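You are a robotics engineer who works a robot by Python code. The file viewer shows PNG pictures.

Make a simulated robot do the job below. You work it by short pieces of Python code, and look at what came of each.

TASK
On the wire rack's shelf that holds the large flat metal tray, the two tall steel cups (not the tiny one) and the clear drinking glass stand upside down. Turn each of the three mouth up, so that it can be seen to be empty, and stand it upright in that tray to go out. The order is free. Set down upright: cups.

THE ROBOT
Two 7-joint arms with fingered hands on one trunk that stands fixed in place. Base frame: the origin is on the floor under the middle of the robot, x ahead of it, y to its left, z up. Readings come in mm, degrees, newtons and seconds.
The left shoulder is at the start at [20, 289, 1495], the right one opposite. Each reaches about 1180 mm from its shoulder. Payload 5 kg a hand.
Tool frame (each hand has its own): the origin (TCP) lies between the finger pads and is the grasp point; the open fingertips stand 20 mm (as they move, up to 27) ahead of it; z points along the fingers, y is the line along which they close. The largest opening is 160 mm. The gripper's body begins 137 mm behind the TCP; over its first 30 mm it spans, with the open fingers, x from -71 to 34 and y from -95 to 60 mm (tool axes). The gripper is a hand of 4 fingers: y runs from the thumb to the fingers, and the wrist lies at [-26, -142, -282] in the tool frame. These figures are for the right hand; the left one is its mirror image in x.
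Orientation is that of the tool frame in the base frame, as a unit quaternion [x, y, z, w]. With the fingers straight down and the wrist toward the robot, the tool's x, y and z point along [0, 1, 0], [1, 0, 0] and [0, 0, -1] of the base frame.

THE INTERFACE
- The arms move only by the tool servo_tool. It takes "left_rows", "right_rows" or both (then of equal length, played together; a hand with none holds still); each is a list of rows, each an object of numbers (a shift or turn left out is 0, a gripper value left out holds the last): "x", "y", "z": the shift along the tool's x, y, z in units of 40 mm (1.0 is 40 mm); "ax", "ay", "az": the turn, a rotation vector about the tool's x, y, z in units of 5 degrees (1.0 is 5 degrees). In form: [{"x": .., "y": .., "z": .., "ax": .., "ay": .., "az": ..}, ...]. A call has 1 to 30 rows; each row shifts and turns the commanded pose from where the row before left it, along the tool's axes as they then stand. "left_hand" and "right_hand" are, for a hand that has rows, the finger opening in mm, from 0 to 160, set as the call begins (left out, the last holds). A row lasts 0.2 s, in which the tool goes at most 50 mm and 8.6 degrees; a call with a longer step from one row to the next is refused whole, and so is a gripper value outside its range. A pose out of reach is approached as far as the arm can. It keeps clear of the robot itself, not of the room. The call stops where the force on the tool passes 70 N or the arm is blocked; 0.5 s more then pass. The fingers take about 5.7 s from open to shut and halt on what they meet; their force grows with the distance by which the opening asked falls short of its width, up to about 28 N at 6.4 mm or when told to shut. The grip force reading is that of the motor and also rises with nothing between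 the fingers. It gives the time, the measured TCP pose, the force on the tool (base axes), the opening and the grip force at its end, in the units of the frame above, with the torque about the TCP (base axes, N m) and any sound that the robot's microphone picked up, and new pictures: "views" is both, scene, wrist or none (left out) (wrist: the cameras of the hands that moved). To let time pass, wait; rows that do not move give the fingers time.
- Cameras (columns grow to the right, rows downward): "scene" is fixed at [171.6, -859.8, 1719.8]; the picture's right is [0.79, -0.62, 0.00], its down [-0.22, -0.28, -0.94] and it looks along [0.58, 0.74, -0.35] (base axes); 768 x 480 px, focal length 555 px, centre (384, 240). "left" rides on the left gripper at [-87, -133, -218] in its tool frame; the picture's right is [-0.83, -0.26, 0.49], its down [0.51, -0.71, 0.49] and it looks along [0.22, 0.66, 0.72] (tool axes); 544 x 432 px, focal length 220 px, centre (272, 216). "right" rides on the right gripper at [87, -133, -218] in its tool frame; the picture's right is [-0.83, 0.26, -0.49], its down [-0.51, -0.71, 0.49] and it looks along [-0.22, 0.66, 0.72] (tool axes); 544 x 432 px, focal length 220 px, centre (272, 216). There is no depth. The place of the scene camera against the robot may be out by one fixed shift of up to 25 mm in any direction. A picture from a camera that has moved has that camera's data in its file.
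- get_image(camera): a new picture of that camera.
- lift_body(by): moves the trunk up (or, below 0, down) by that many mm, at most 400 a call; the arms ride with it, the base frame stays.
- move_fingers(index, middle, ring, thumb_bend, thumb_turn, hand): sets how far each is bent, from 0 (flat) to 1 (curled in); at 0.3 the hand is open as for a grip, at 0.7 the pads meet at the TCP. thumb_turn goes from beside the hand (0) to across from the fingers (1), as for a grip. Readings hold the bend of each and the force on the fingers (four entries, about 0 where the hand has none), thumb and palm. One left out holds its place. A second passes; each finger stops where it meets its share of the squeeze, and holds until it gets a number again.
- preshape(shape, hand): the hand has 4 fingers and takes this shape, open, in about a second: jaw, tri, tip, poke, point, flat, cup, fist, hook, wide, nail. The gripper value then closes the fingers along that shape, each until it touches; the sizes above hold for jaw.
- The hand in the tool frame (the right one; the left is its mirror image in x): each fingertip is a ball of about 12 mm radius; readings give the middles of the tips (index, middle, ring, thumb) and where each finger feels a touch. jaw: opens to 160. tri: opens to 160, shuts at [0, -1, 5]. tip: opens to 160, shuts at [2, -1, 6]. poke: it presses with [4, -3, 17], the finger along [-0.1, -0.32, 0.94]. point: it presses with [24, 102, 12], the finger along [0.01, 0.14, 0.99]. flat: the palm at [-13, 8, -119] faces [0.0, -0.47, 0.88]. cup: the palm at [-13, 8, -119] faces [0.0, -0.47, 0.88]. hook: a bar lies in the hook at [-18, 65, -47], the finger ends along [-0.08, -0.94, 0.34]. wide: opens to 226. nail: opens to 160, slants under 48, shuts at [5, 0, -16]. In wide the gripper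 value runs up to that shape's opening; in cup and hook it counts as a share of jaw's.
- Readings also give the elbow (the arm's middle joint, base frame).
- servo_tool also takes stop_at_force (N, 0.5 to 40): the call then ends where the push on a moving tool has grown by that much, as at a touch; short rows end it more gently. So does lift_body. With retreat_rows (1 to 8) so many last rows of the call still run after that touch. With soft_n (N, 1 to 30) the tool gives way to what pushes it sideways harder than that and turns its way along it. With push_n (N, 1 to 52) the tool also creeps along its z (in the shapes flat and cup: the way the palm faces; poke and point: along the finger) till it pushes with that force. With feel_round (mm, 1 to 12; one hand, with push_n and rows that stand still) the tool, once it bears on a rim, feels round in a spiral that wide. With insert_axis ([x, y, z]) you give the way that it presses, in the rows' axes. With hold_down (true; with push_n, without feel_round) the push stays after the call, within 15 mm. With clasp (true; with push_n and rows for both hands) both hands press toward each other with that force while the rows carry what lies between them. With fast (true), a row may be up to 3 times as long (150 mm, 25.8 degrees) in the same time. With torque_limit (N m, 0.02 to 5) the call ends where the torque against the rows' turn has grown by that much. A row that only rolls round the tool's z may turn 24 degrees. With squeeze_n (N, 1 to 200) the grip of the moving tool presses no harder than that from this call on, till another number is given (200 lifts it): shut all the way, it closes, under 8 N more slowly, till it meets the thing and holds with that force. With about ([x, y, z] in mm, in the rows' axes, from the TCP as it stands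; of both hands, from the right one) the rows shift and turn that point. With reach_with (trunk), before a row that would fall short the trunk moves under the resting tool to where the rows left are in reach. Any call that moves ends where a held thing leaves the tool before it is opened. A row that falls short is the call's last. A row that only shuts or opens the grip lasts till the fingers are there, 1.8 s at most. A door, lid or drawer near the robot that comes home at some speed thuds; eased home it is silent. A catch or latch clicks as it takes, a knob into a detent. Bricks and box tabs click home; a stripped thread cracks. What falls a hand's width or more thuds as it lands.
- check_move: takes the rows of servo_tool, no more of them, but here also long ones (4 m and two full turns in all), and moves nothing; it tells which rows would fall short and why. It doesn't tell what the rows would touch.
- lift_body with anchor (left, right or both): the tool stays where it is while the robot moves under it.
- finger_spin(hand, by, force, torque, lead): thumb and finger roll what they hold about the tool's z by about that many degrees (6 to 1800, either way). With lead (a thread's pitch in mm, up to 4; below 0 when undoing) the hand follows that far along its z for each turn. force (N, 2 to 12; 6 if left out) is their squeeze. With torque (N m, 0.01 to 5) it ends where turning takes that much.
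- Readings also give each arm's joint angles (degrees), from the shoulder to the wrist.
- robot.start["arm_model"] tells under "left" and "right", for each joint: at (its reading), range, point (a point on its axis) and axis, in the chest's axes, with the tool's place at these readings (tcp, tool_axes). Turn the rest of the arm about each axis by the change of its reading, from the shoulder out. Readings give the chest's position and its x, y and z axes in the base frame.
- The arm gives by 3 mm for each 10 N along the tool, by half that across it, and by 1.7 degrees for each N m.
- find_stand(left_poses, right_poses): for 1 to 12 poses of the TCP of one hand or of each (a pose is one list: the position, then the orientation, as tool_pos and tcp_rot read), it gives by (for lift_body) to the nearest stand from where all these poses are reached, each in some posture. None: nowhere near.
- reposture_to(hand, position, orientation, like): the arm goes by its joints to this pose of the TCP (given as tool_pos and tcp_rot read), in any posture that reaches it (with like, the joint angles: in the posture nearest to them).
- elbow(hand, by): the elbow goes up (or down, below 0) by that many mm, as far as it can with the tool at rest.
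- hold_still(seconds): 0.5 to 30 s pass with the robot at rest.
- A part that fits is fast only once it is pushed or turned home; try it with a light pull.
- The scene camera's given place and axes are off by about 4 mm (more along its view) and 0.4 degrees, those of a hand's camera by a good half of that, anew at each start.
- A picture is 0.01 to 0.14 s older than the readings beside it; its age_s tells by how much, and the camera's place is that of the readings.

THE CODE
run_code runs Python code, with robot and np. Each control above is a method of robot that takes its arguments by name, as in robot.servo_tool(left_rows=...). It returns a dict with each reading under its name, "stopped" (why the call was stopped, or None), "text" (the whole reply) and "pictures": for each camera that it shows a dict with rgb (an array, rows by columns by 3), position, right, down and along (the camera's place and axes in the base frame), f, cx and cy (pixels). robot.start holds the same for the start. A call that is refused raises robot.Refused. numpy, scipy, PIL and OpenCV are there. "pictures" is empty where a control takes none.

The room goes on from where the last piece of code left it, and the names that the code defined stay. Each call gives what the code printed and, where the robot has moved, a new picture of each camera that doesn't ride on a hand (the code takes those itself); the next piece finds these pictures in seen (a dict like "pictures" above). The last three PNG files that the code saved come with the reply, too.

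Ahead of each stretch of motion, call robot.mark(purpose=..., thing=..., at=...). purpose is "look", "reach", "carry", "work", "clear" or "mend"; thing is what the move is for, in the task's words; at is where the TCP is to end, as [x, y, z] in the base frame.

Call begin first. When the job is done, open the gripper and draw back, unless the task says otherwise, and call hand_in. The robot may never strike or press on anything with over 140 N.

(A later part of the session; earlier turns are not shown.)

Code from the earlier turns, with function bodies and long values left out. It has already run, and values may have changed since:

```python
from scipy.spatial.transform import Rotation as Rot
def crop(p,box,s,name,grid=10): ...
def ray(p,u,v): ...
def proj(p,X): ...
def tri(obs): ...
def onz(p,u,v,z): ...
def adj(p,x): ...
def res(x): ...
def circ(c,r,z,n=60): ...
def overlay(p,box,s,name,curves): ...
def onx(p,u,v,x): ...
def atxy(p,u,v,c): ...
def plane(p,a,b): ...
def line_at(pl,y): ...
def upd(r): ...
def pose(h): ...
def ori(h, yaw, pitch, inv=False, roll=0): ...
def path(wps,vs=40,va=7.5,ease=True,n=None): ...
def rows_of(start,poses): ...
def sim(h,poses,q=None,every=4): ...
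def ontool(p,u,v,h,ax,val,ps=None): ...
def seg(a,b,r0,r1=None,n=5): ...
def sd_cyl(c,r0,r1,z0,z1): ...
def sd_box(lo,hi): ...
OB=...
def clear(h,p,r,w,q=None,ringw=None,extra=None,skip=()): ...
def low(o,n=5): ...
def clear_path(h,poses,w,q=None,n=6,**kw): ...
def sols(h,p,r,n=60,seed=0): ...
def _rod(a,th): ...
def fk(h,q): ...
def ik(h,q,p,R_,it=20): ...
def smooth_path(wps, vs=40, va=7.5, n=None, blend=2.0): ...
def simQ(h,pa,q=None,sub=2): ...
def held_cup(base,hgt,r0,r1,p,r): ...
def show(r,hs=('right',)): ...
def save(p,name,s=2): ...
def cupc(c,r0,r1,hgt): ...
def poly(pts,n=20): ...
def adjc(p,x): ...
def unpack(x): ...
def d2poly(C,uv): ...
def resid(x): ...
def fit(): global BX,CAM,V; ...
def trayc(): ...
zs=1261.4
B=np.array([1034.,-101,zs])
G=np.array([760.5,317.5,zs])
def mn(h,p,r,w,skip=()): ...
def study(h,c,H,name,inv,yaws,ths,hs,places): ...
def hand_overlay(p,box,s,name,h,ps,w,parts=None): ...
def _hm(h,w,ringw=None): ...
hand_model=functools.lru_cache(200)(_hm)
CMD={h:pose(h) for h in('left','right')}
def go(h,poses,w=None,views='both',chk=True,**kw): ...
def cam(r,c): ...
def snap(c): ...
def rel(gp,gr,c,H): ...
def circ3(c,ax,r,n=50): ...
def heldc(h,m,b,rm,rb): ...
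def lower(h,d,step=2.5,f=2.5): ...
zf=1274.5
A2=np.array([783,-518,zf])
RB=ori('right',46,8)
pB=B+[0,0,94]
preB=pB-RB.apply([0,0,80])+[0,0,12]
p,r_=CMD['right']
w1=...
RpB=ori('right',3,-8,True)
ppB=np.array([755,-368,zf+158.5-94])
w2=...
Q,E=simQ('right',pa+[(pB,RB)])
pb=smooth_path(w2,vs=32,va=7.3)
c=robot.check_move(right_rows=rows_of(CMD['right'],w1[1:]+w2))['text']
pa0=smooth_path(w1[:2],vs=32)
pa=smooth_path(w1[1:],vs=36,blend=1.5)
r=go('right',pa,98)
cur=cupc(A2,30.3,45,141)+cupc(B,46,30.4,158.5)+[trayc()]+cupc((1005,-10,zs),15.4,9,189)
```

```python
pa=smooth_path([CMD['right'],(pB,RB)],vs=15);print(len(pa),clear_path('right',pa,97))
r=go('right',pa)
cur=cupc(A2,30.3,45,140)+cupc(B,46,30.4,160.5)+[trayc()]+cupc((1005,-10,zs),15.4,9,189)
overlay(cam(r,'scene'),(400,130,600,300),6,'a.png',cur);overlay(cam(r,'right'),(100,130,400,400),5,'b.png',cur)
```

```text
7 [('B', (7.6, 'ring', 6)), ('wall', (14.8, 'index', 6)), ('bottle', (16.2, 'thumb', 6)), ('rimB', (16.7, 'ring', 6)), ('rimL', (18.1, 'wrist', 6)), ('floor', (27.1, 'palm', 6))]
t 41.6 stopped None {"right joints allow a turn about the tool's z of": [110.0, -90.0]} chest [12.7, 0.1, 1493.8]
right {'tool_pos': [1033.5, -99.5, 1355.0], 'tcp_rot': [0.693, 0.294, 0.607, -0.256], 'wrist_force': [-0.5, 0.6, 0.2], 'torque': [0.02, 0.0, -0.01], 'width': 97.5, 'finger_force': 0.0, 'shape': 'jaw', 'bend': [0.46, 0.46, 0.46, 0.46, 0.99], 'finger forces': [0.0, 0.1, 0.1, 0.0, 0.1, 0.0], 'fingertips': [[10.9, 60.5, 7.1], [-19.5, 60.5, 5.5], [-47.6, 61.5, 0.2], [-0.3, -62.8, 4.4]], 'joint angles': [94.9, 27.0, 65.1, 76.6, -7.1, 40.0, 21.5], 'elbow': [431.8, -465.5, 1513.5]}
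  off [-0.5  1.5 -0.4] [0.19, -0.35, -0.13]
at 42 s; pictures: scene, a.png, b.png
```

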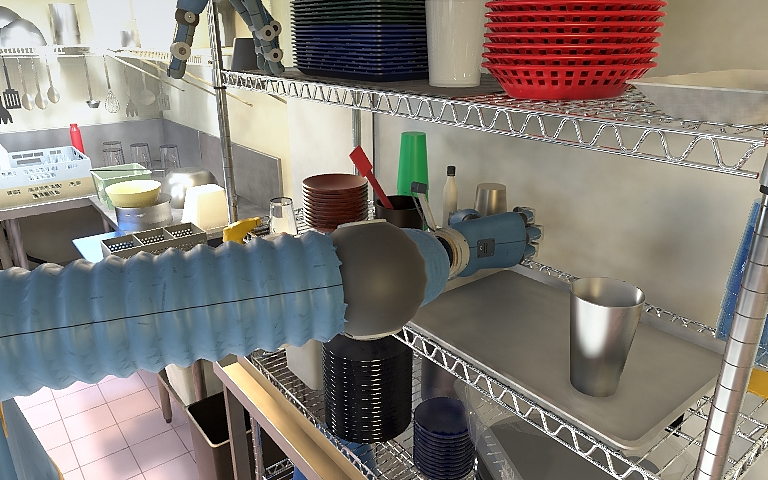

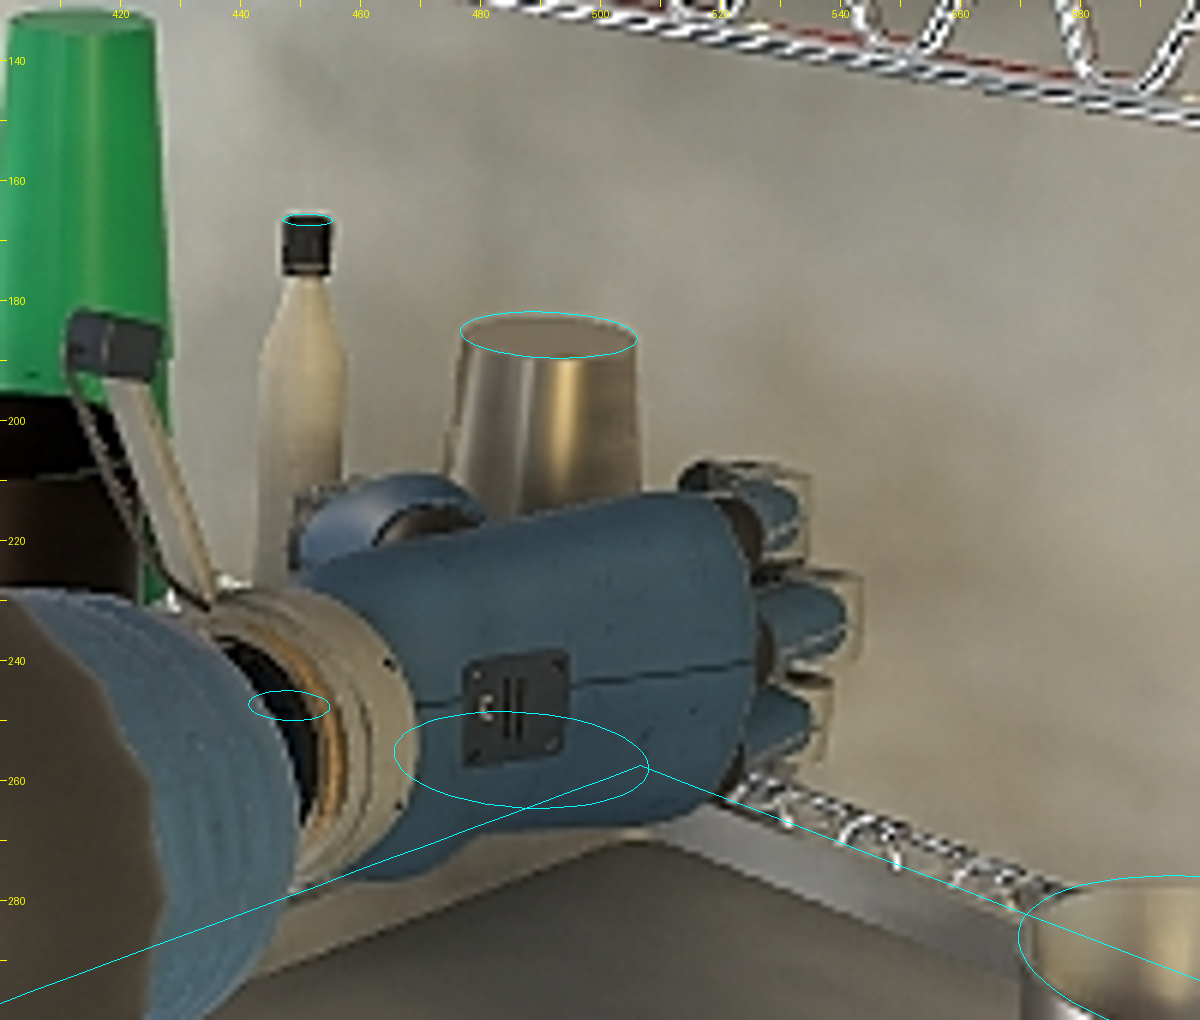

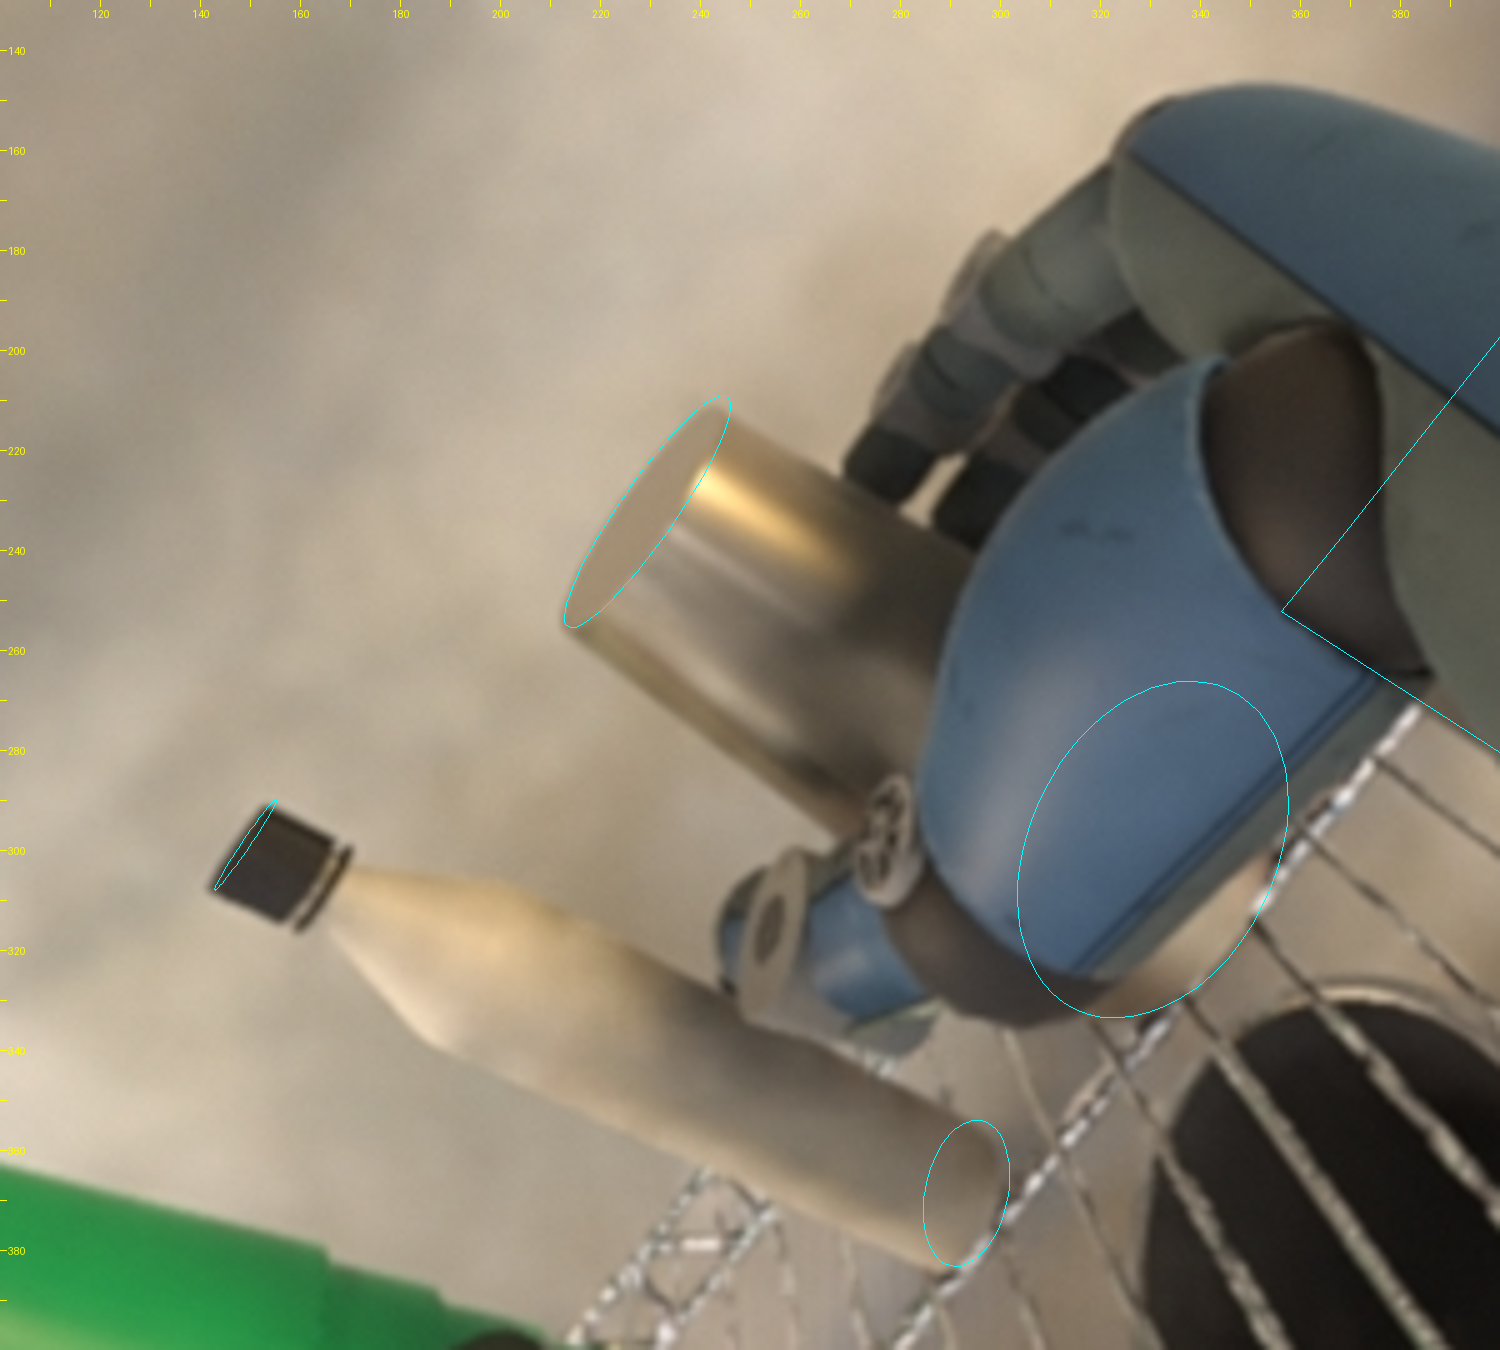

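```python
r=upd(robot.servo_tool(right_rows=[{}],right_hand=0,squeeze_n=22,views='both'));show(r)
overlay(cam(r,'right'),(100,130,400,400),5,'b.png',cur)
```

```text
t 43.7 stopped None {'left_mean force': [0.04, 0.08, 0.08], 'right_mean force': [0.2, -0.01, 0.22], 'right_touch': [[9.6, 32.0, 2.6], [-20.9, 37.0, 3.2], [-48.4, 37.9, 4.3], [-1.5, -39.3, 1.2]], "right joints allow a turn about the tool's z of": [110.0, -90.0]} chest [12.4, -0.0, 1493.8]
right {'tool_pos': [1033.9, -99.4, 1355.3], 'tcp_rot': [0.692, 0.295, 0.607, -0.256], 'wrist_force': [-0.3, 0.1, 0.5], 'torque': [-0.04, -0.02, 0.04], 'width': 64.6, 'finger_force': 22.0, 'shape': 'jaw', 'bend': [0.56, 0.53, 0.53, 0.54, 1.0], 'finger forces': [10.8, 6.0, 2.4, 0.1, 19.9, 0.0], 'fingertips': [[10.4, 41.0, 5.7], [-20.3, 45.7, 6.1], [-47.6, 46.7, -0.1], [1.4, -48.8, 4.8]], 'joint angles': [94.9, 26.9, 65.0, 76.5, -7.0, 40.0, 21.4], 'elbow': [433.4, -465.8, 1516.5]}
at 44 s; pictures: scene, b.png
```

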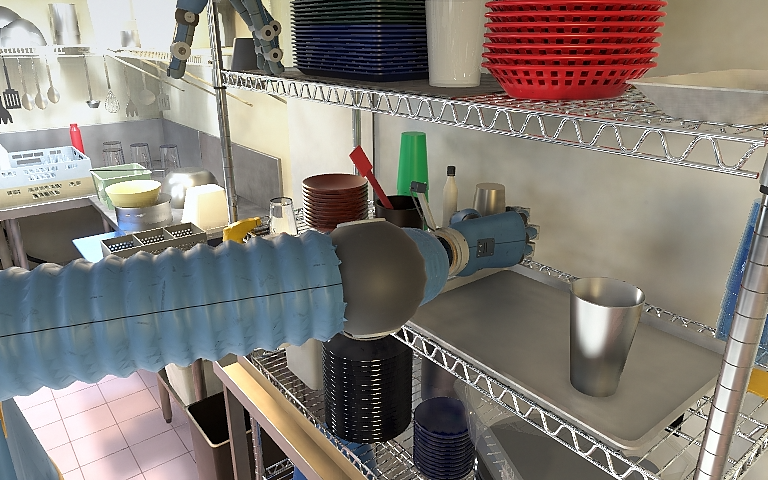

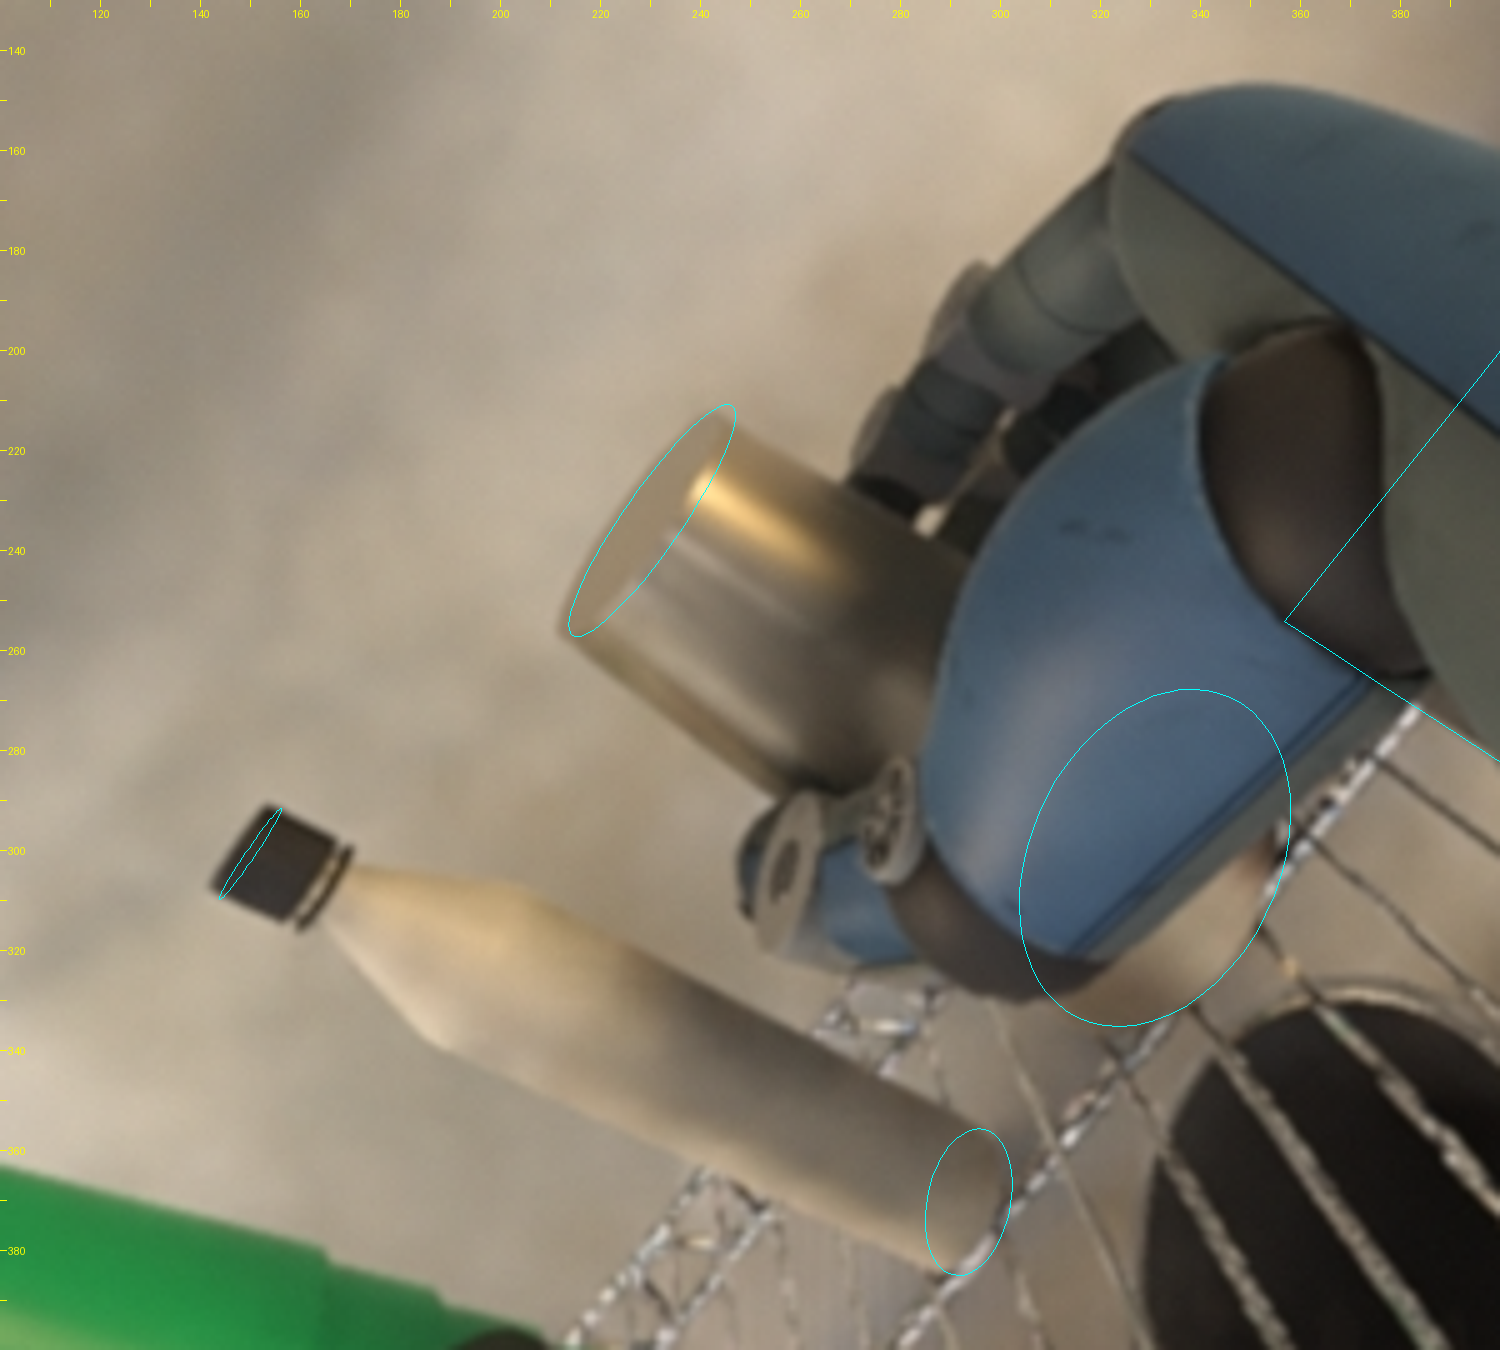

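```python
gp,gr=pose('right');Bn=gp+gr.apply([0,-2.5,-1]);Bn[2]=zs
mouthB,baseB=rel(gp,gr,Bn,160.5)
RpB=ori('right',3,-8,True);ppB=np.array([756,-382,zf])-RpB.apply(baseB);print(ppB,RpB.apply(mouthB-baseB))
w2=[CMD['right'],(pB+[-2,-2,62],RB),(np.array([900,-215,1435.]),ori('right',36,10,roll=-35)),(np.array([790,-295,1440.]),ori('right',22,15,roll=-98)),(np.array([756,-368,1410.]),ori('right',5,-6,roll=-172)),(ppB+[0,0,34],RpB),(ppB+[0,0,12],RpB)]
pb=smooth_path(w2,vs=33,va=7.4);print(len(pb),clear_path('right',pb[2:-3],75,extra=held_cup(B,160.5,46,31,pB,RB),skip=('B',),n=8))
print(low(clear('right',ppB,RpB,100,skip=('B',))))
robot.mark(purpose='carry',thing='far tall steel cup',at=ppB.tolist())
r=go('right',pb)
cur=heldc('right',mouthB,baseB,46,30.4)+[trayc()]+cupc(A2,30.3,45,140)
overlay(cam(r,'right'),(100,100,450,432),4,'a.png',cur);overlay(cam(r,'scene'),(400,180,768,480),4,'b.png',cur);overlay(snap('left'),(384,60,544,260),6,'c.png',cur)
```

```text
[ 756.4 -379.7 1341.1] [ -1.1  -0.7 160.5]
29 [('rimL', (20.5, 'held', 1)), ('rimB', (20.6, 'held', 1)), ('floor', (35.2, 'held', 2)), ('shelf', (37.6, 'held', 0)), ('wall', (38.2, 'held', 0)), ('bottle', (42.4, 'thumb', 0)), ('A', (47.0, 'thumb', 23)), ('upper', (52.1, 'cam', 0))]
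[('rimF', (17.6, 'index')), ('A', (26.5, 'thumb')), ('floor', (31.7, 'index')), ('shelf', (43.2, 'index')), ('rimL', (109.2, 'middle'))]
t 50.2 stopped None {'right_touch': [[8.8, 32.7, 3.3], [-21.3, 35.5, 3.2], [-49.2, 38.4, 3.4], [-1.0, -39.5, 2.0]], "right joints allow a turn about the tool's z of": [360.0, -110.0]} chest [8.9, -2.6, 1493.2]
right {'tool_pos': [754.1, -379.3, 1352.5], 'tcp_rot': [-0.016, 0.653, 0.022, 0.756], 'wrist_force': [-1.2, 0.4, -0.6], 'torque': [-0.01, 0.01, -0.04], 'width': 64.3, 'finger_force': 22.8, 'shape': 'jaw', 'bend': [0.56, 0.54, 0.53, 0.54, 1.0], 'finger forces': [12.4, 6.2, 2.6, 0.1, 21.3, 0.0], 'fingertips': [[10.5, 40.7, 5.9], [-18.6, 44.9, 6.2], [-49.3, 46.7, -0.4], [0.1, -49.0, 4.7]], 'joint angles': [130.4, 67.1, 17.9, 112.5, -95.5, 44.0, -89.2], 'elbow': [181.7, -696.7, 1587.3]}
  off [-2.3  0.4 -0.6] [0.28, -0.35, 0.11]
at 50 s; pictures: scene, a.png, b.png, c.png
```

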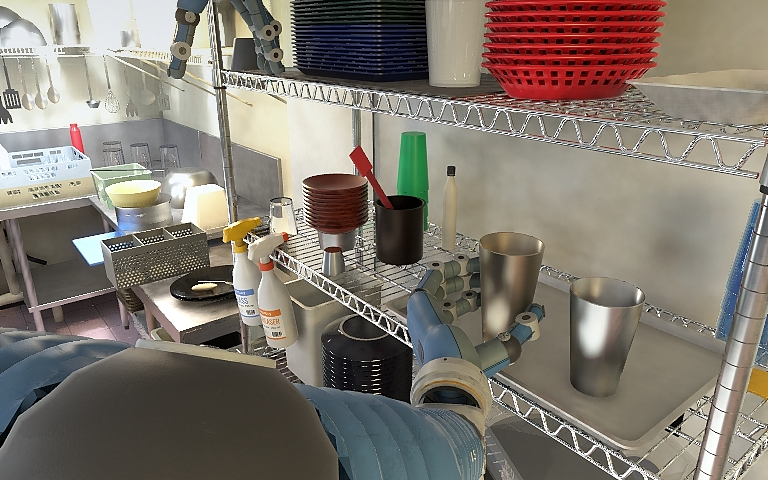

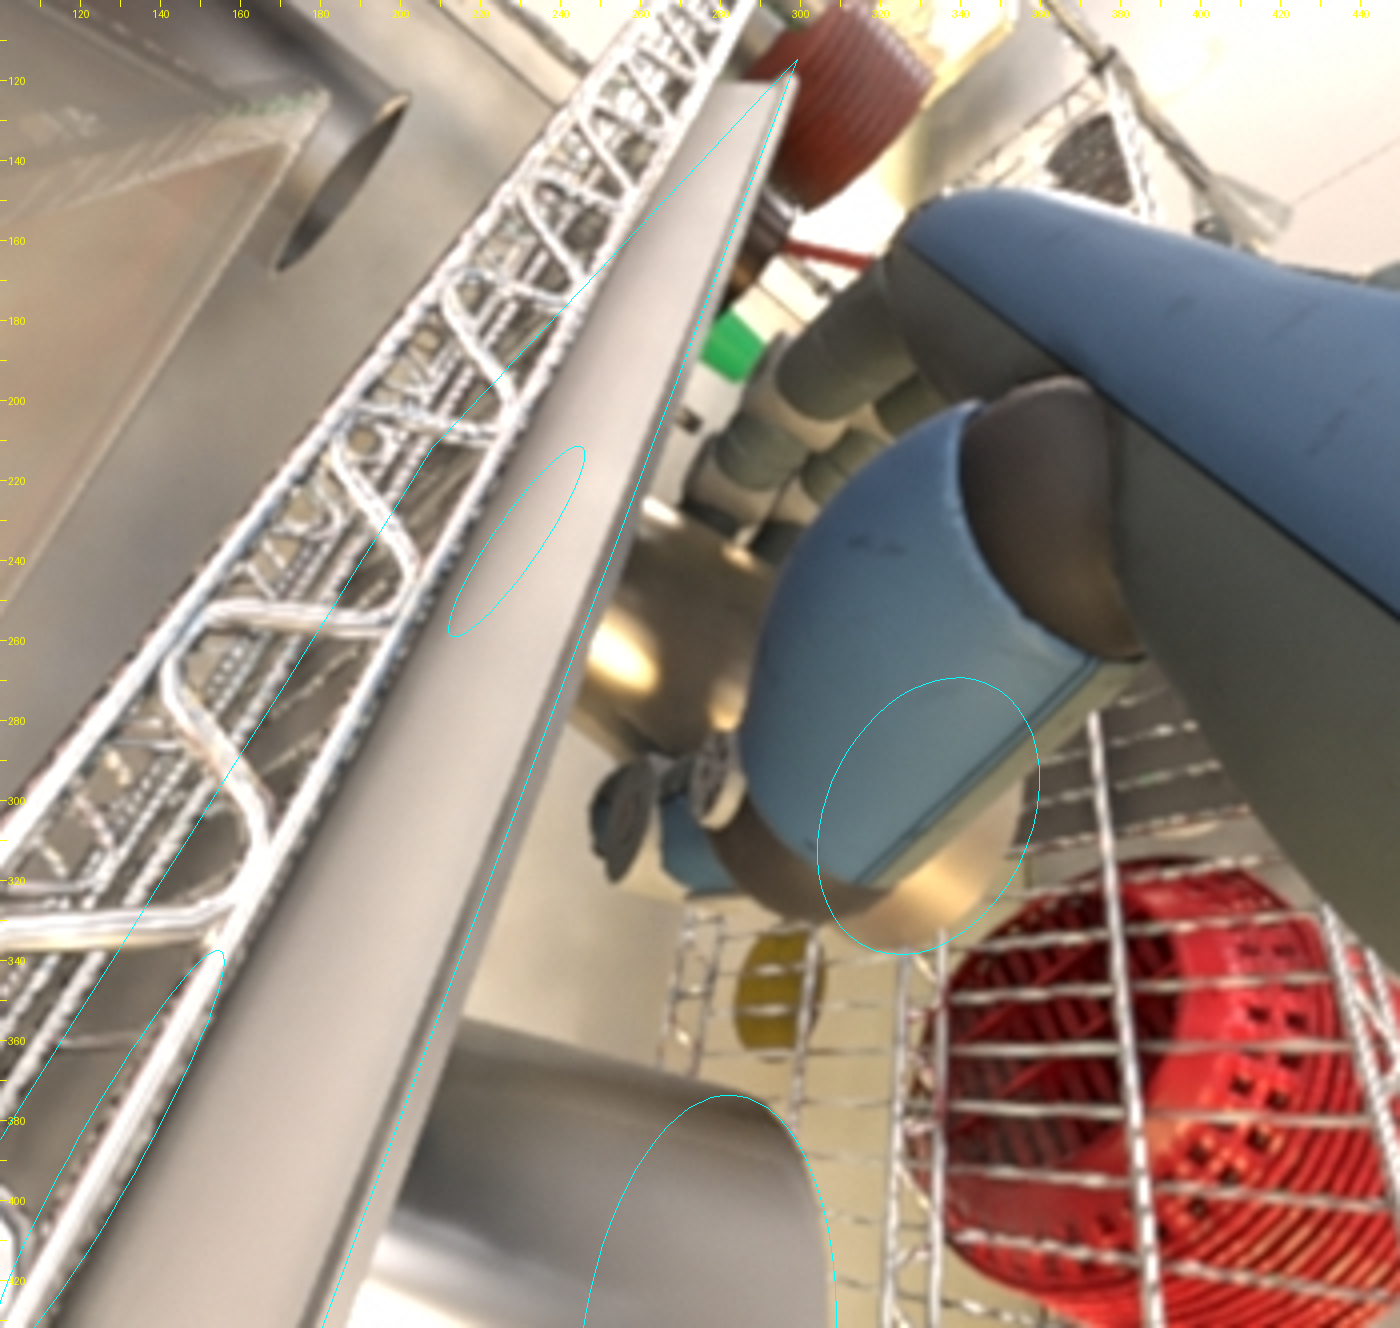

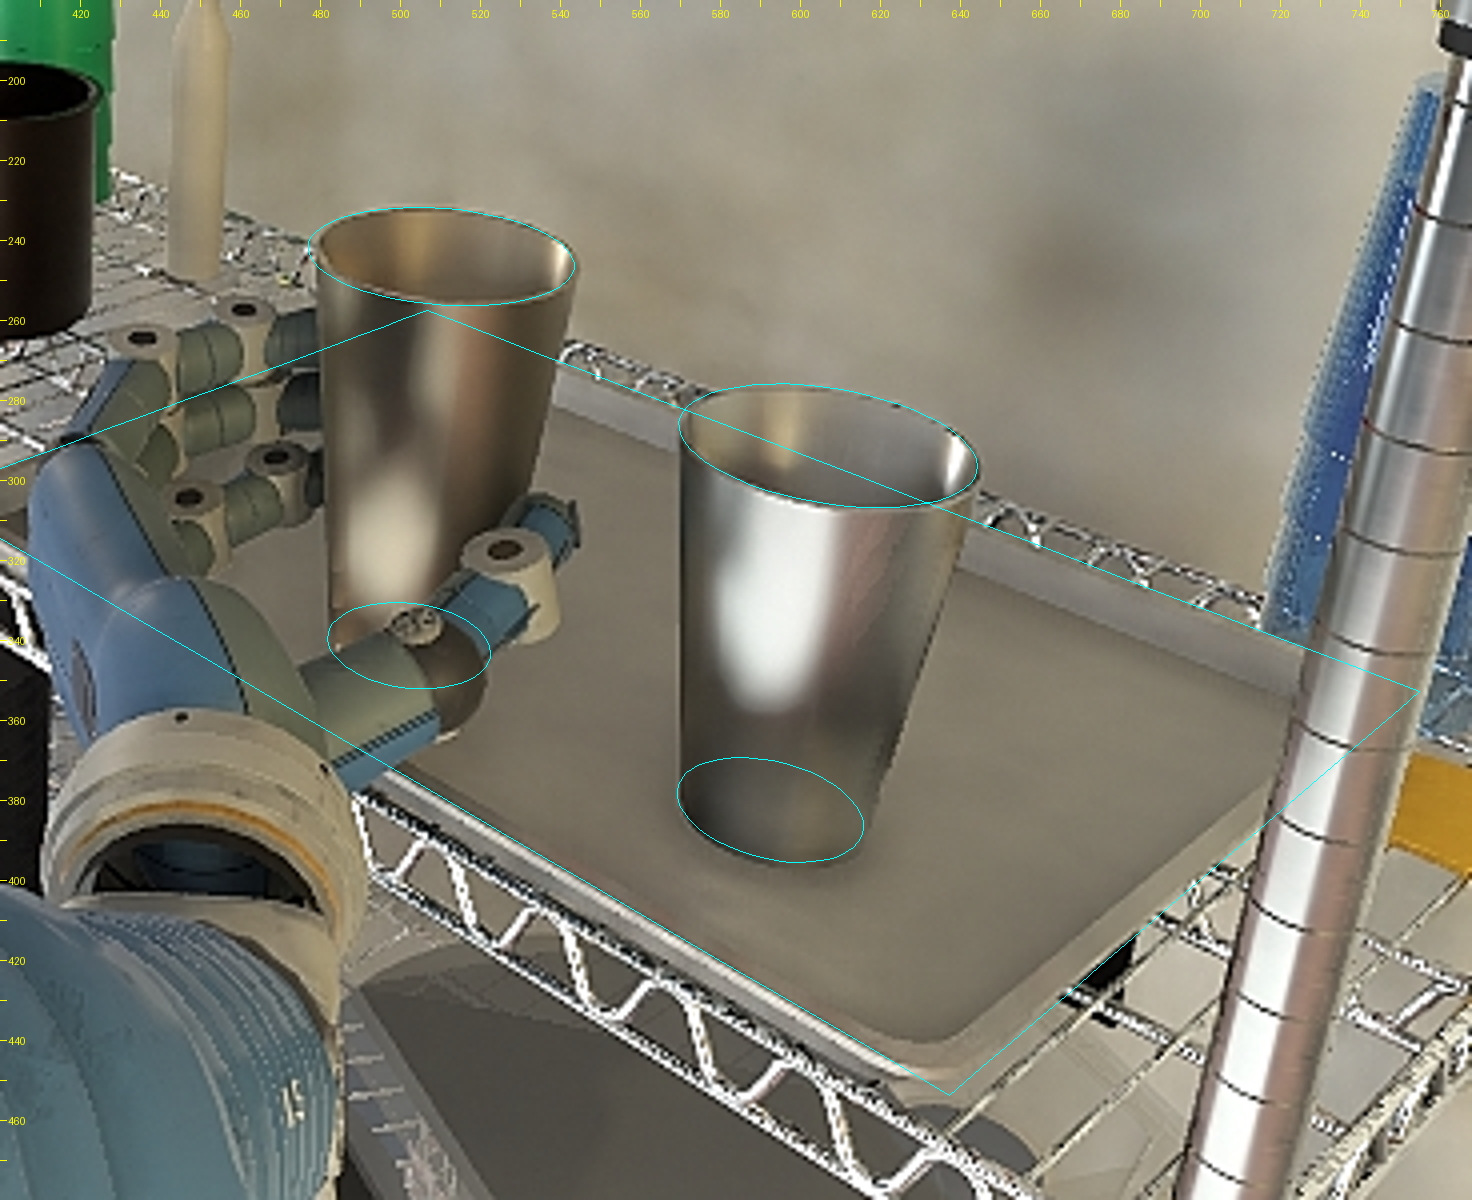

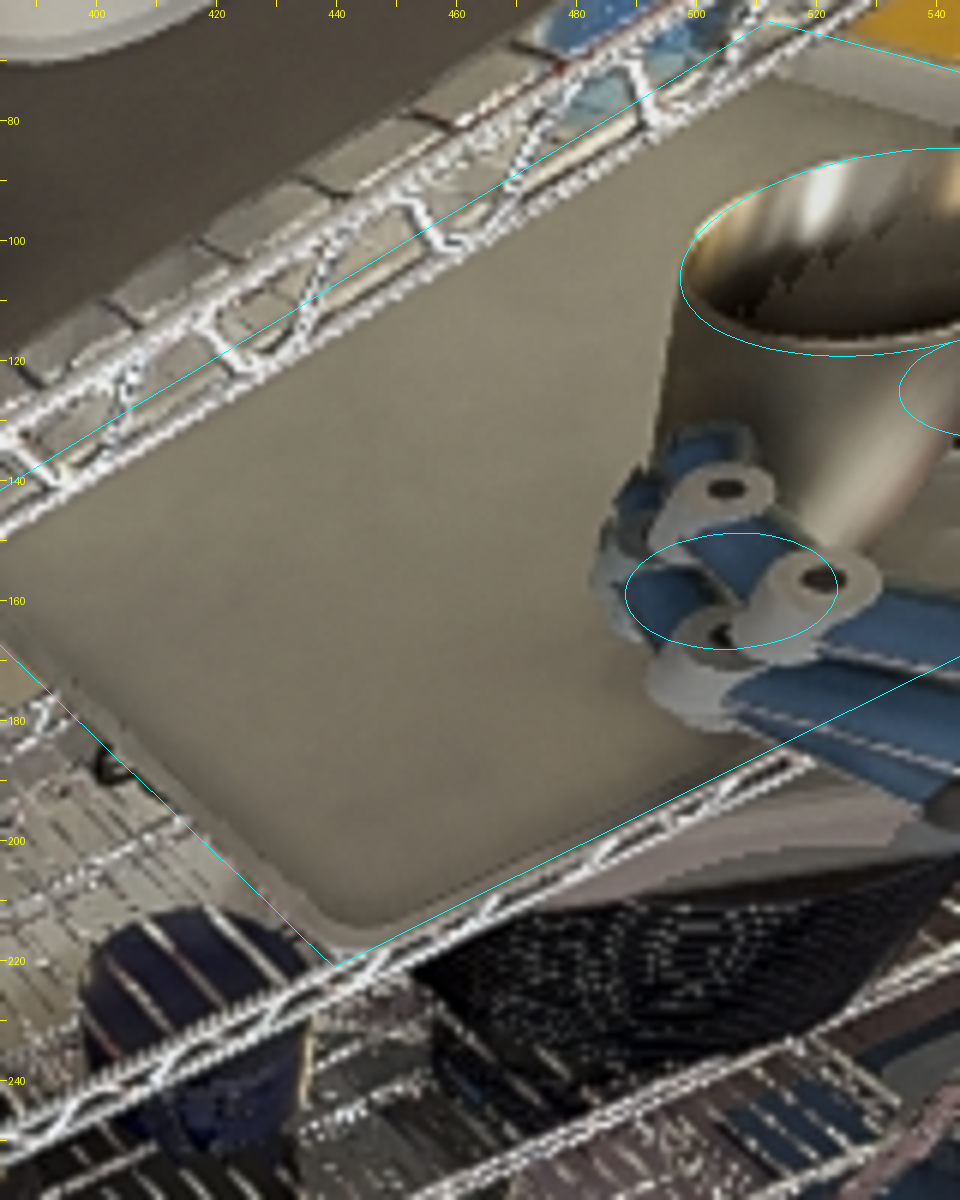

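```python
r=lower('right',17.5,f=4)
p,r_=pose('right');zb=(p+r_.apply(baseB))[2];print('base z',zb)
if r['stopped'] and abs(zb-zf)<2.5:
    B2=p+r_.apply(baseB);B2[2]=zf
    robot.mark(purpose='clear',thing='far tall steel cup',at=(p+[-100,-5,8]).tolist())
    r=upd(robot.servo_tool(right_rows=[{}],right_hand=100,views='both'));show(r)
cur=heldc('right',mouthB,baseB,46,30.4)+[trayc()]+cupc(A2,30.3,45,140)
overlay(cam(r,'scene'),(400,180,768,480),4,'b.png',cur);overlay(snap('left'),(384,60,544,260),6,'c.png',cur)
```

```text
t 52.3 stopped stopped in row 7 (right hand): the force on the tool changed by as much as was asked; the commanded pose now lies on the row's line, as far along as the tool got {'right_touch': [[8.8, 31.7, 2.0], [-21.3, 35.8, 3.2], [-49.1, 37.5, 5.1], [-2.4, -38.6, 0.9]], "right joints allow a turn about the tool's z of": [360.0, -110.0], 'stopped in row 7 (right hand)': "the force on the tool changed by as much as was asked; the commanded pose now lies on the row's line, as far along as the tool got"} chest [9.2, -2.9, 1493.1]
right {'tool_pos': [756.7, -379.9, 1341.3], 'tcp_rot': [-0.016, 0.654, 0.022, 0.756], 'wrist_force': [-0.6, -0.6, -0.9], 'torque': [-0.03, 0.0, -0.01], 'width': 64.3, 'finger_force': 22.5, 'shape': 'jaw', 'bend': [0.56, 0.54, 0.53, 0.54, 1.0], 'finger forces': [12.2, 6.5, 3.1, 0.0, 21.4, 0.1], 'fingertips': [[10.5, 40.7, 5.9], [-18.6, 44.9, 6.2], [-49.3, 46.7, -0.4], [-0.9, -49.0, 5.0]], 'joint angles': [128.5, 66.4, 18.1, 111.8, -95.3, 45.4, -89.7], 'elbow': [188.8, -695.2, 1585.5]}
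  off [ 0.3 -0.2  5.7] [0.28, -0.27, 0.11]
base z 1274.6741811224413
t 54.4 stopped None {'left_mean force': [0.05, 0.06, -0.07], 'right_mean force': [0.11, -0.01, -0.18], "right joints allow a turn about the tool's z of": [360.0, -110.0]} chest [9.0, -2.7, 1493.2]
right {'tool_pos': [755.6, -379.3, 1340.3], 'tcp_rot': [-0.016, 0.654, 0.022, 0.756], 'wrist_force': [0.4, -0.1, -0.4], 'torque': [-0.01, 0.03, -0.02], 'width': 99.5, 'finger_force': 0.0, 'shape': 'jaw', 'bend': [0.45, 0.45, 0.45, 0.45, 0.99], 'finger forces': [0.0, 0.0, 0.0, 0.0, 0.1, 0.0], 'fingertips': [[9.8, 62.4, 5.6], [-18.6, 61.6, 6.5], [-48.8, 63.0, -0.3], [-0.1, -63.5, 4.7]], 'joint angles': [128.5, 66.4, 18.1, 111.9, -95.2, 45.4, -89.9], 'elbow': [188.8, -695.2, 1585.5]}
at 54 s; pictures: scene, b.png, c.png
```

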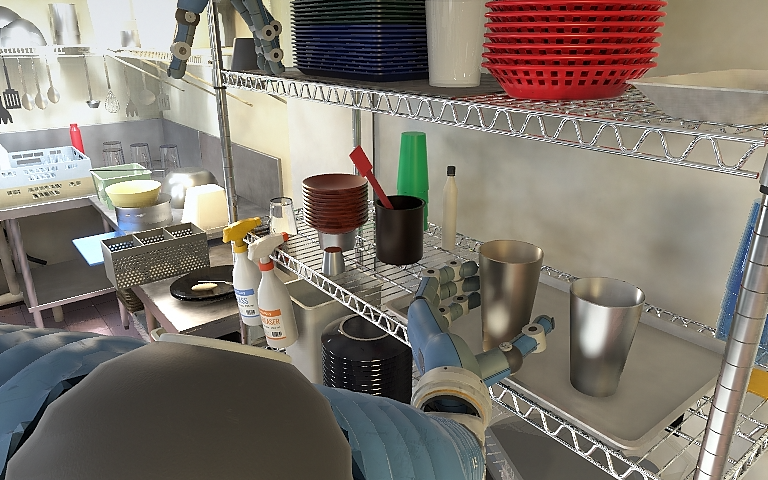

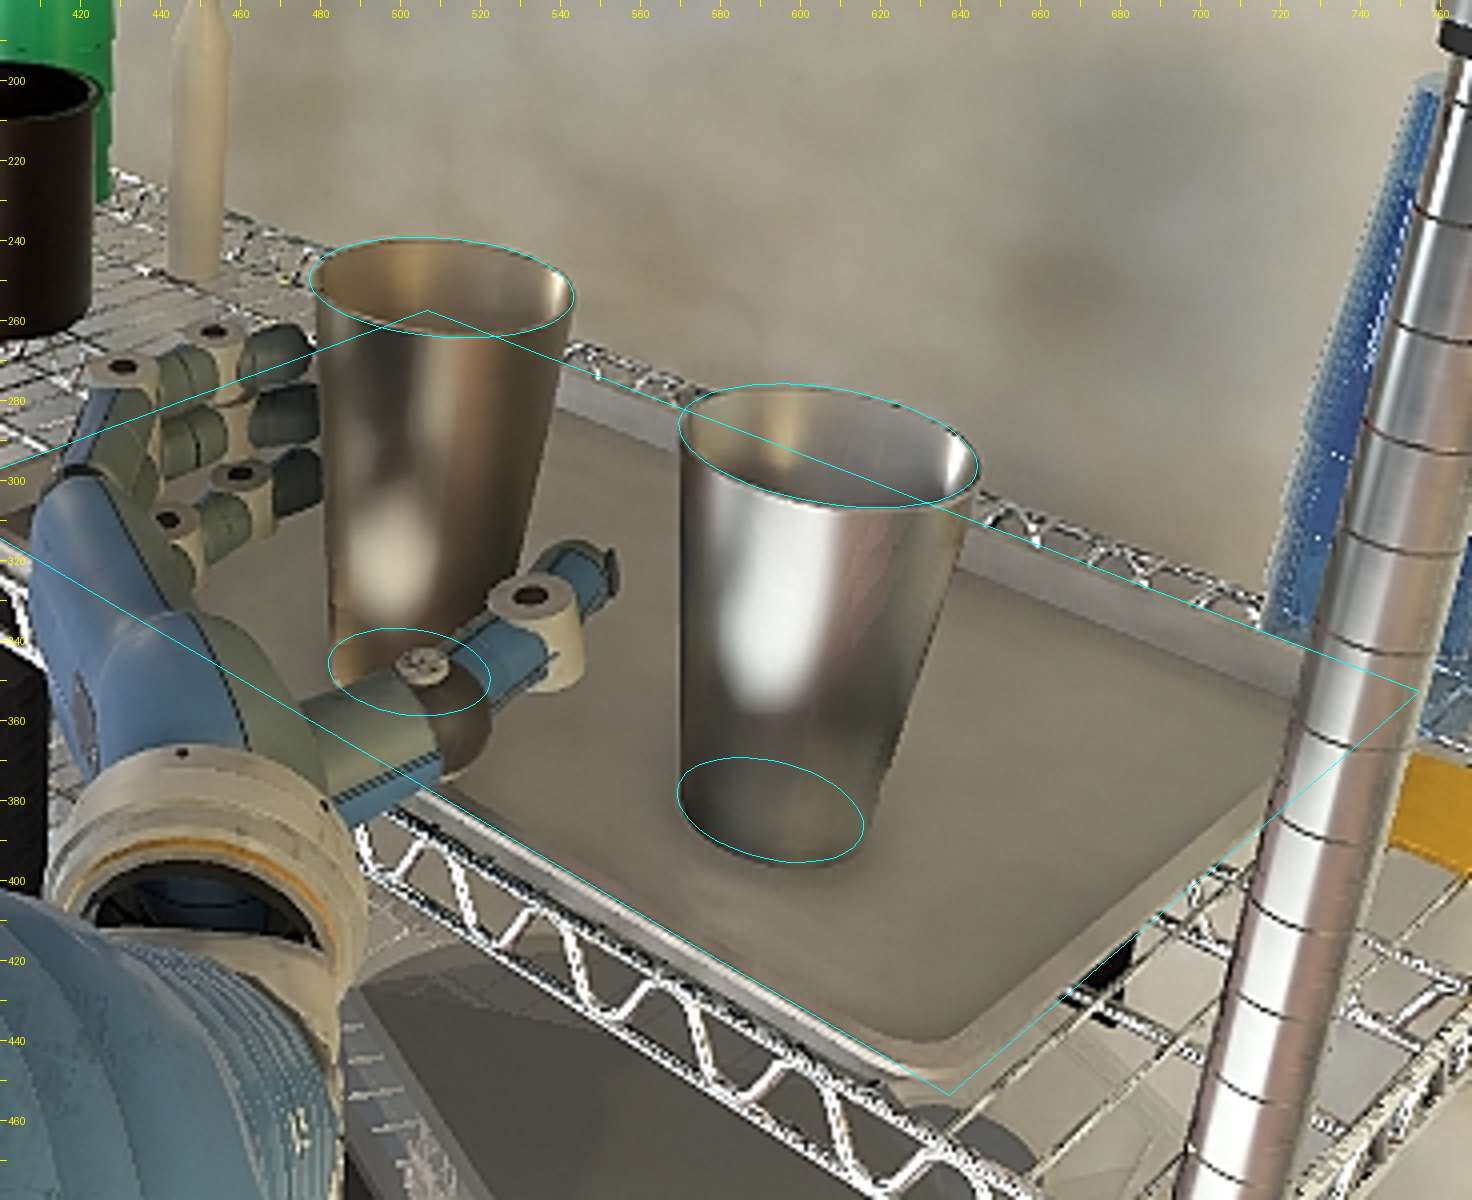

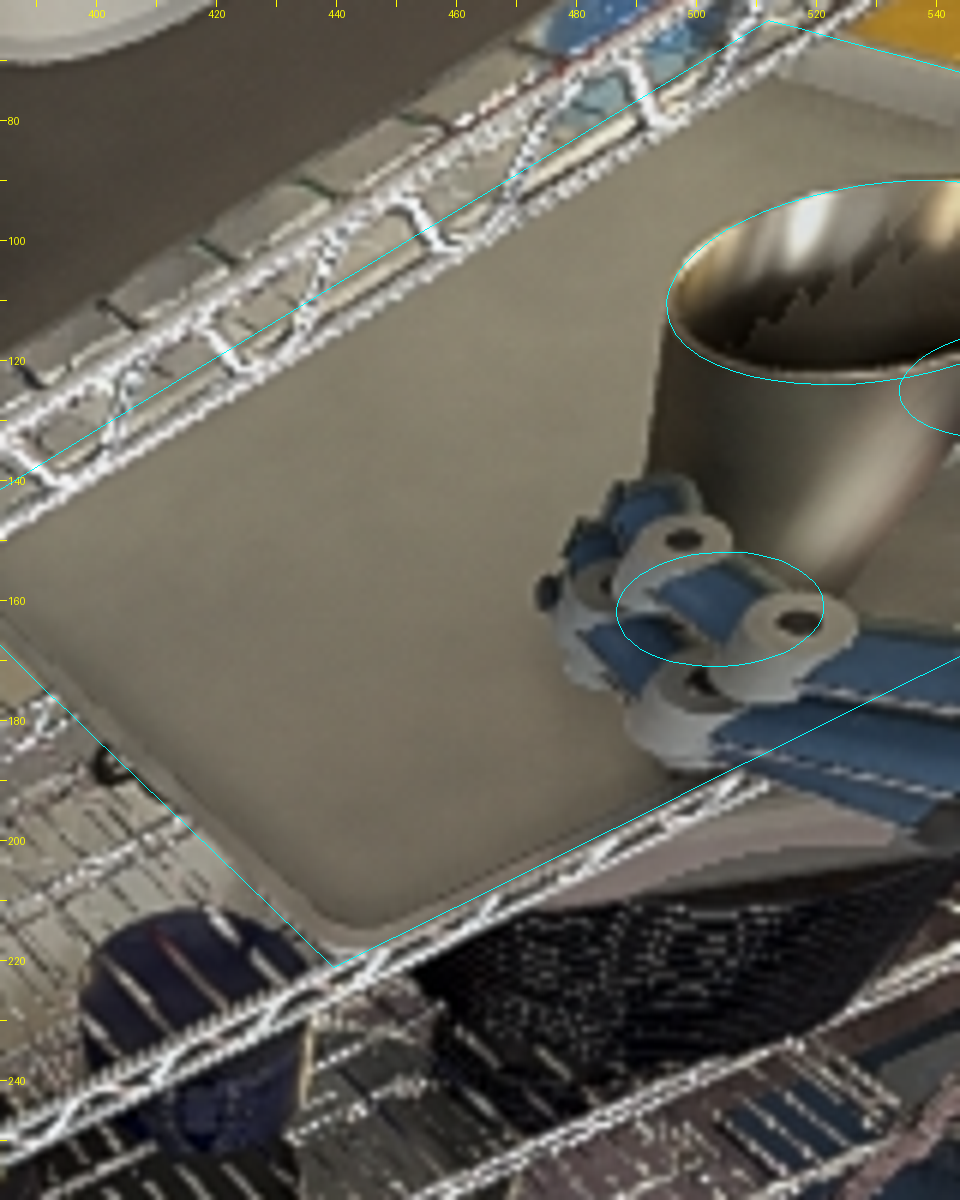

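```python
OB['B']=sd_cyl(B2,30.4,46,zf,zf+160.5)
from scipy.spatial.distance import cdist
thL,thR,dL,dR,GH=60,55,19,17,84
def gripT(h,th,d):
    # tool pose in the glass frame (origin base centre, z to the mouth)
    if h=='right':return np.array([0,0,GH-d]),ori('right',0,th)
    F=Rot.from_rotvec([np.pi,0,0]);return np.array([0,0,d]),F*ori('left',0,th)
def hh_clear(pl,rl,wl,pr,rr,wr,rwl=88,rwr=92):
    Ml,nl=hand_model('left',wl,rwl);Mr,nr=hand_model('right',wr,rwr)
    D=cdist(rl.apply(Ml[:,:3])+pl,rr.apply(Mr[:,:3])+pr)-Ml[:,3][:,None]-Mr[:,3][None]
    i,j=np.unravel_index(D.argmin(),D.shape);return round(float(D[i,j]),1),str(nl[i]),str(nr[j])
pl,rl=gripT('left',thL,dL);pr,rr=gripT('right',thR,dR)
for phi in range(0,360,15):
    Z=Rot.from_rotvec([0,0,np.radians(phi)])
    print(phi,hh_clear(pl,rl,55,Z.apply(pr),Z*rr,92),hh_clear(pl,rl,55,Z.apply(pr),Z*rr,60),hh_clear(pl,rl,88,Z.apply(pr),Z*rr,60))
print('pick')
for y in(-70,-55,-40,-25):
    r_=ori('left',y,thL);p=G+[0,0,GH-dL];print(y,low(clear('left',p,r_,88),4),low(clear('left',p+[-10,0,42],r_,88,skip=('G',)),1))
print('place')
for x,yy in((755,-238),(785,-240)):
  for y in(-10,0,10,20,30):
    r_=ori('right',y,thR);p=np.array([x,yy,zf+GH-dR]);print(x,y,low(clear('right',p,r_,92),3),low(clear('right',p+[-10,0,25],r_,92,skip=('B',)),1))
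```

```text
0 (-21.8, 'ring', 'ring') (-21.7, 'ring', 'ring') (-21.6, 'ring', 'ring')
15 (-4.7, 'ring', 'ring') (-4.4, 'ring', 'ring') (-11.5, 'middle', 'ring')
30 (4.4, 'middle', 'ring') (3.8, 'middle', 'middle') (-7.5, 'middle', 'ring')
45 (10.8, 'index', 'ring') (8.0, 'index', 'middle') (-1.1, 'index', 'ring')
60 (11.4, 'index', 'ring') (11.4, 'index', 'ring') (3.6, 'index', 'ring')
75 (16.9, 'index', 'ring') (16.9, 'index', 'ring') (14.9, 'index', 'ring')
90 (25.6, 'index', 'ring') (25.6, 'index', 'ring') (28.4, 'index', 'ring')
105 (21.6, 'ring', 'thumb') (21.2, 'ring', 'thumb') (21.2, 'ring', 'thumb')
120 (10.6, 'ring', 'thumb') (15.4, 'ring', 'thumb') (15.4, 'ring', 'thumb')
135 (-0.6, 'ring', 'thumb') (8.9, 'ring', 'thumb') (8.9, 'ring', 'thumb')
150 (-4.2, 'ring', 'thumb') (4.1, 'middle', 'thumb') (6.7, 'ring', 'thumb')
165 (3.4, 'ring', 'thumb') (1.9, 'middle', 'thumb') (5.7, 'middle', 'thumb')
180 (7.0, 'thumb', 'middle') (2.1, 'thumb', 'middle') (5.7, 'thumb', 'middle')
195 (6.9, 'thumb', 'middle') (0.8, 'thumb', 'middle') (0.4, 'thumb', 'ring')
210 (7.2, 'thumb', 'ring') (3.8, 'thumb', 'middle') (-6.0, 'thumb', 'ring')
225 (10.1, 'thumb', 'ring') (9.8, 'thumb', 'middle') (-0.7, 'thumb', 'ring')
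240 (15.3, 'thumb', 'ring') (15.3, 'thumb', 'ring') (11.1, 'thumb', 'ring')
255 (22.0, 'thumb', 'ring') (22.0, 'thumb', 'ring') (22.5, 'thumb', 'ring')
270 (28.6, 'ring', 'index') (25.9, 'ring', 'index') (25.9, 'ring', 'index')
285 (15.5, 'ring', 'index') (17.2, 'ring', 'index') (17.2, 'ring', 'index')
300 (5.1, 'ring', 'index') (11.8, 'ring', 'index') (11.8, 'ring', 'index')
315 (1.3, 'ring', 'middle') (9.5, 'middle', 'middle') (11.1, 'ring', 'middle')
330 (-10.7, 'ring', 'middle') (0.6, 'middle', 'middle') (1.7, 'ring', 'middle')
345 (-10.0, 'ring', 'ring') (-10.0, 'ring', 'ring') (-10.1, 'ring', 'ring')
pick
-70 [('postL', (-13.5, 'palm')), ('G', (13.7, 'thumb')), ('sprayR', (24.1, 'thumb')), ('shelf', (27.6, 'ring'))] [('postL', (-13.7, 'palm'))]
-55 [('postL', (-1.2, 'palm')), ('G', (13.7, 'thumb')), ('sprayR', (19.0, 'thumb')), ('shelf', (27.6, 'ring'))] [('postL', (-3.2, 'palm'))]
-40 [('postL', (5.6, 'palm')), ('sprayY', (13.2, 'ring')), ('G', (13.7, 'thumb')), ('sprayR', (18.1, 'thumb'))] [('postL', (5.1, 'ring'))]
-25 [('sprayY', (-1.5, 'ring')), ('G', (13.7, 'thumb')), ('postL', (16.4, 'ring')), ('sprayR', (18.1, 'thumb'))] [('upper', (5.7, 'cam'))]
place
755 -10 [('upper', (1.8, 'cam')), ('rimF', (14.7, 'ring')), ('floor', (26.1, 'ring'))] [('upper', (-23.2, 'cam'))]
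755 0 [('upper', (1.8, 'cam')), ('B', (16.5, 'middle')), ('rimF', (18.8, 'ring'))] [('upper', (-22.2, 'cam'))]
755 10 [('B', (2.5, 'middle')), ('upper', (6.1, 'cam')), ('rimF', (25.9, 'ring'))] [('upper', (0.1, 'cam'))]
755 20 [('B', (-4.8, 'middle')), ('upper', (20.1, 'cam')), ('floor', (26.1, 'ring'))] [('upper', (20.9, 'cam'))]
755 30 [('B', (-12.6, 'middle')), ('floor', (26.1, 'ring')), ('upper', (35.2, 'cam'))] [('upper', (38.6, 'cam'))]
785 -10 [('upper', (1.8, 'cam')), ('B', (14.0, 'middle')), ('floor', (26.1, 'ring'))] [('upper', (-23.2, 'cam'))]
785 0 [('B', (1.3, 'middle')), ('upper', (1.8, 'cam')), ('floor', (26.1, 'ring'))] [('upper', (-23.2, 'cam'))]
785 10 [('B', (-5.6, 'middle')), ('upper', (1.8, 'cam')), ('floor', (26.1, 'ring'))] [('upper', (-23.2, 'cam'))]
785 20 [('B', (-12.2, 'middle')), ('upper', (2.7, 'cam')), ('floor', (26.1, 'ring'))] [('upper', (-9.0, 'cam'))]
785 30 [('B', (-16.4, 'ring')), ('upper', (11.1, 'cam')), ('floor', (26.1, 'ring'))] [('upper', (8.7, 'cam'))]
at 54 s; pictures: none, as the robot has not moved
```

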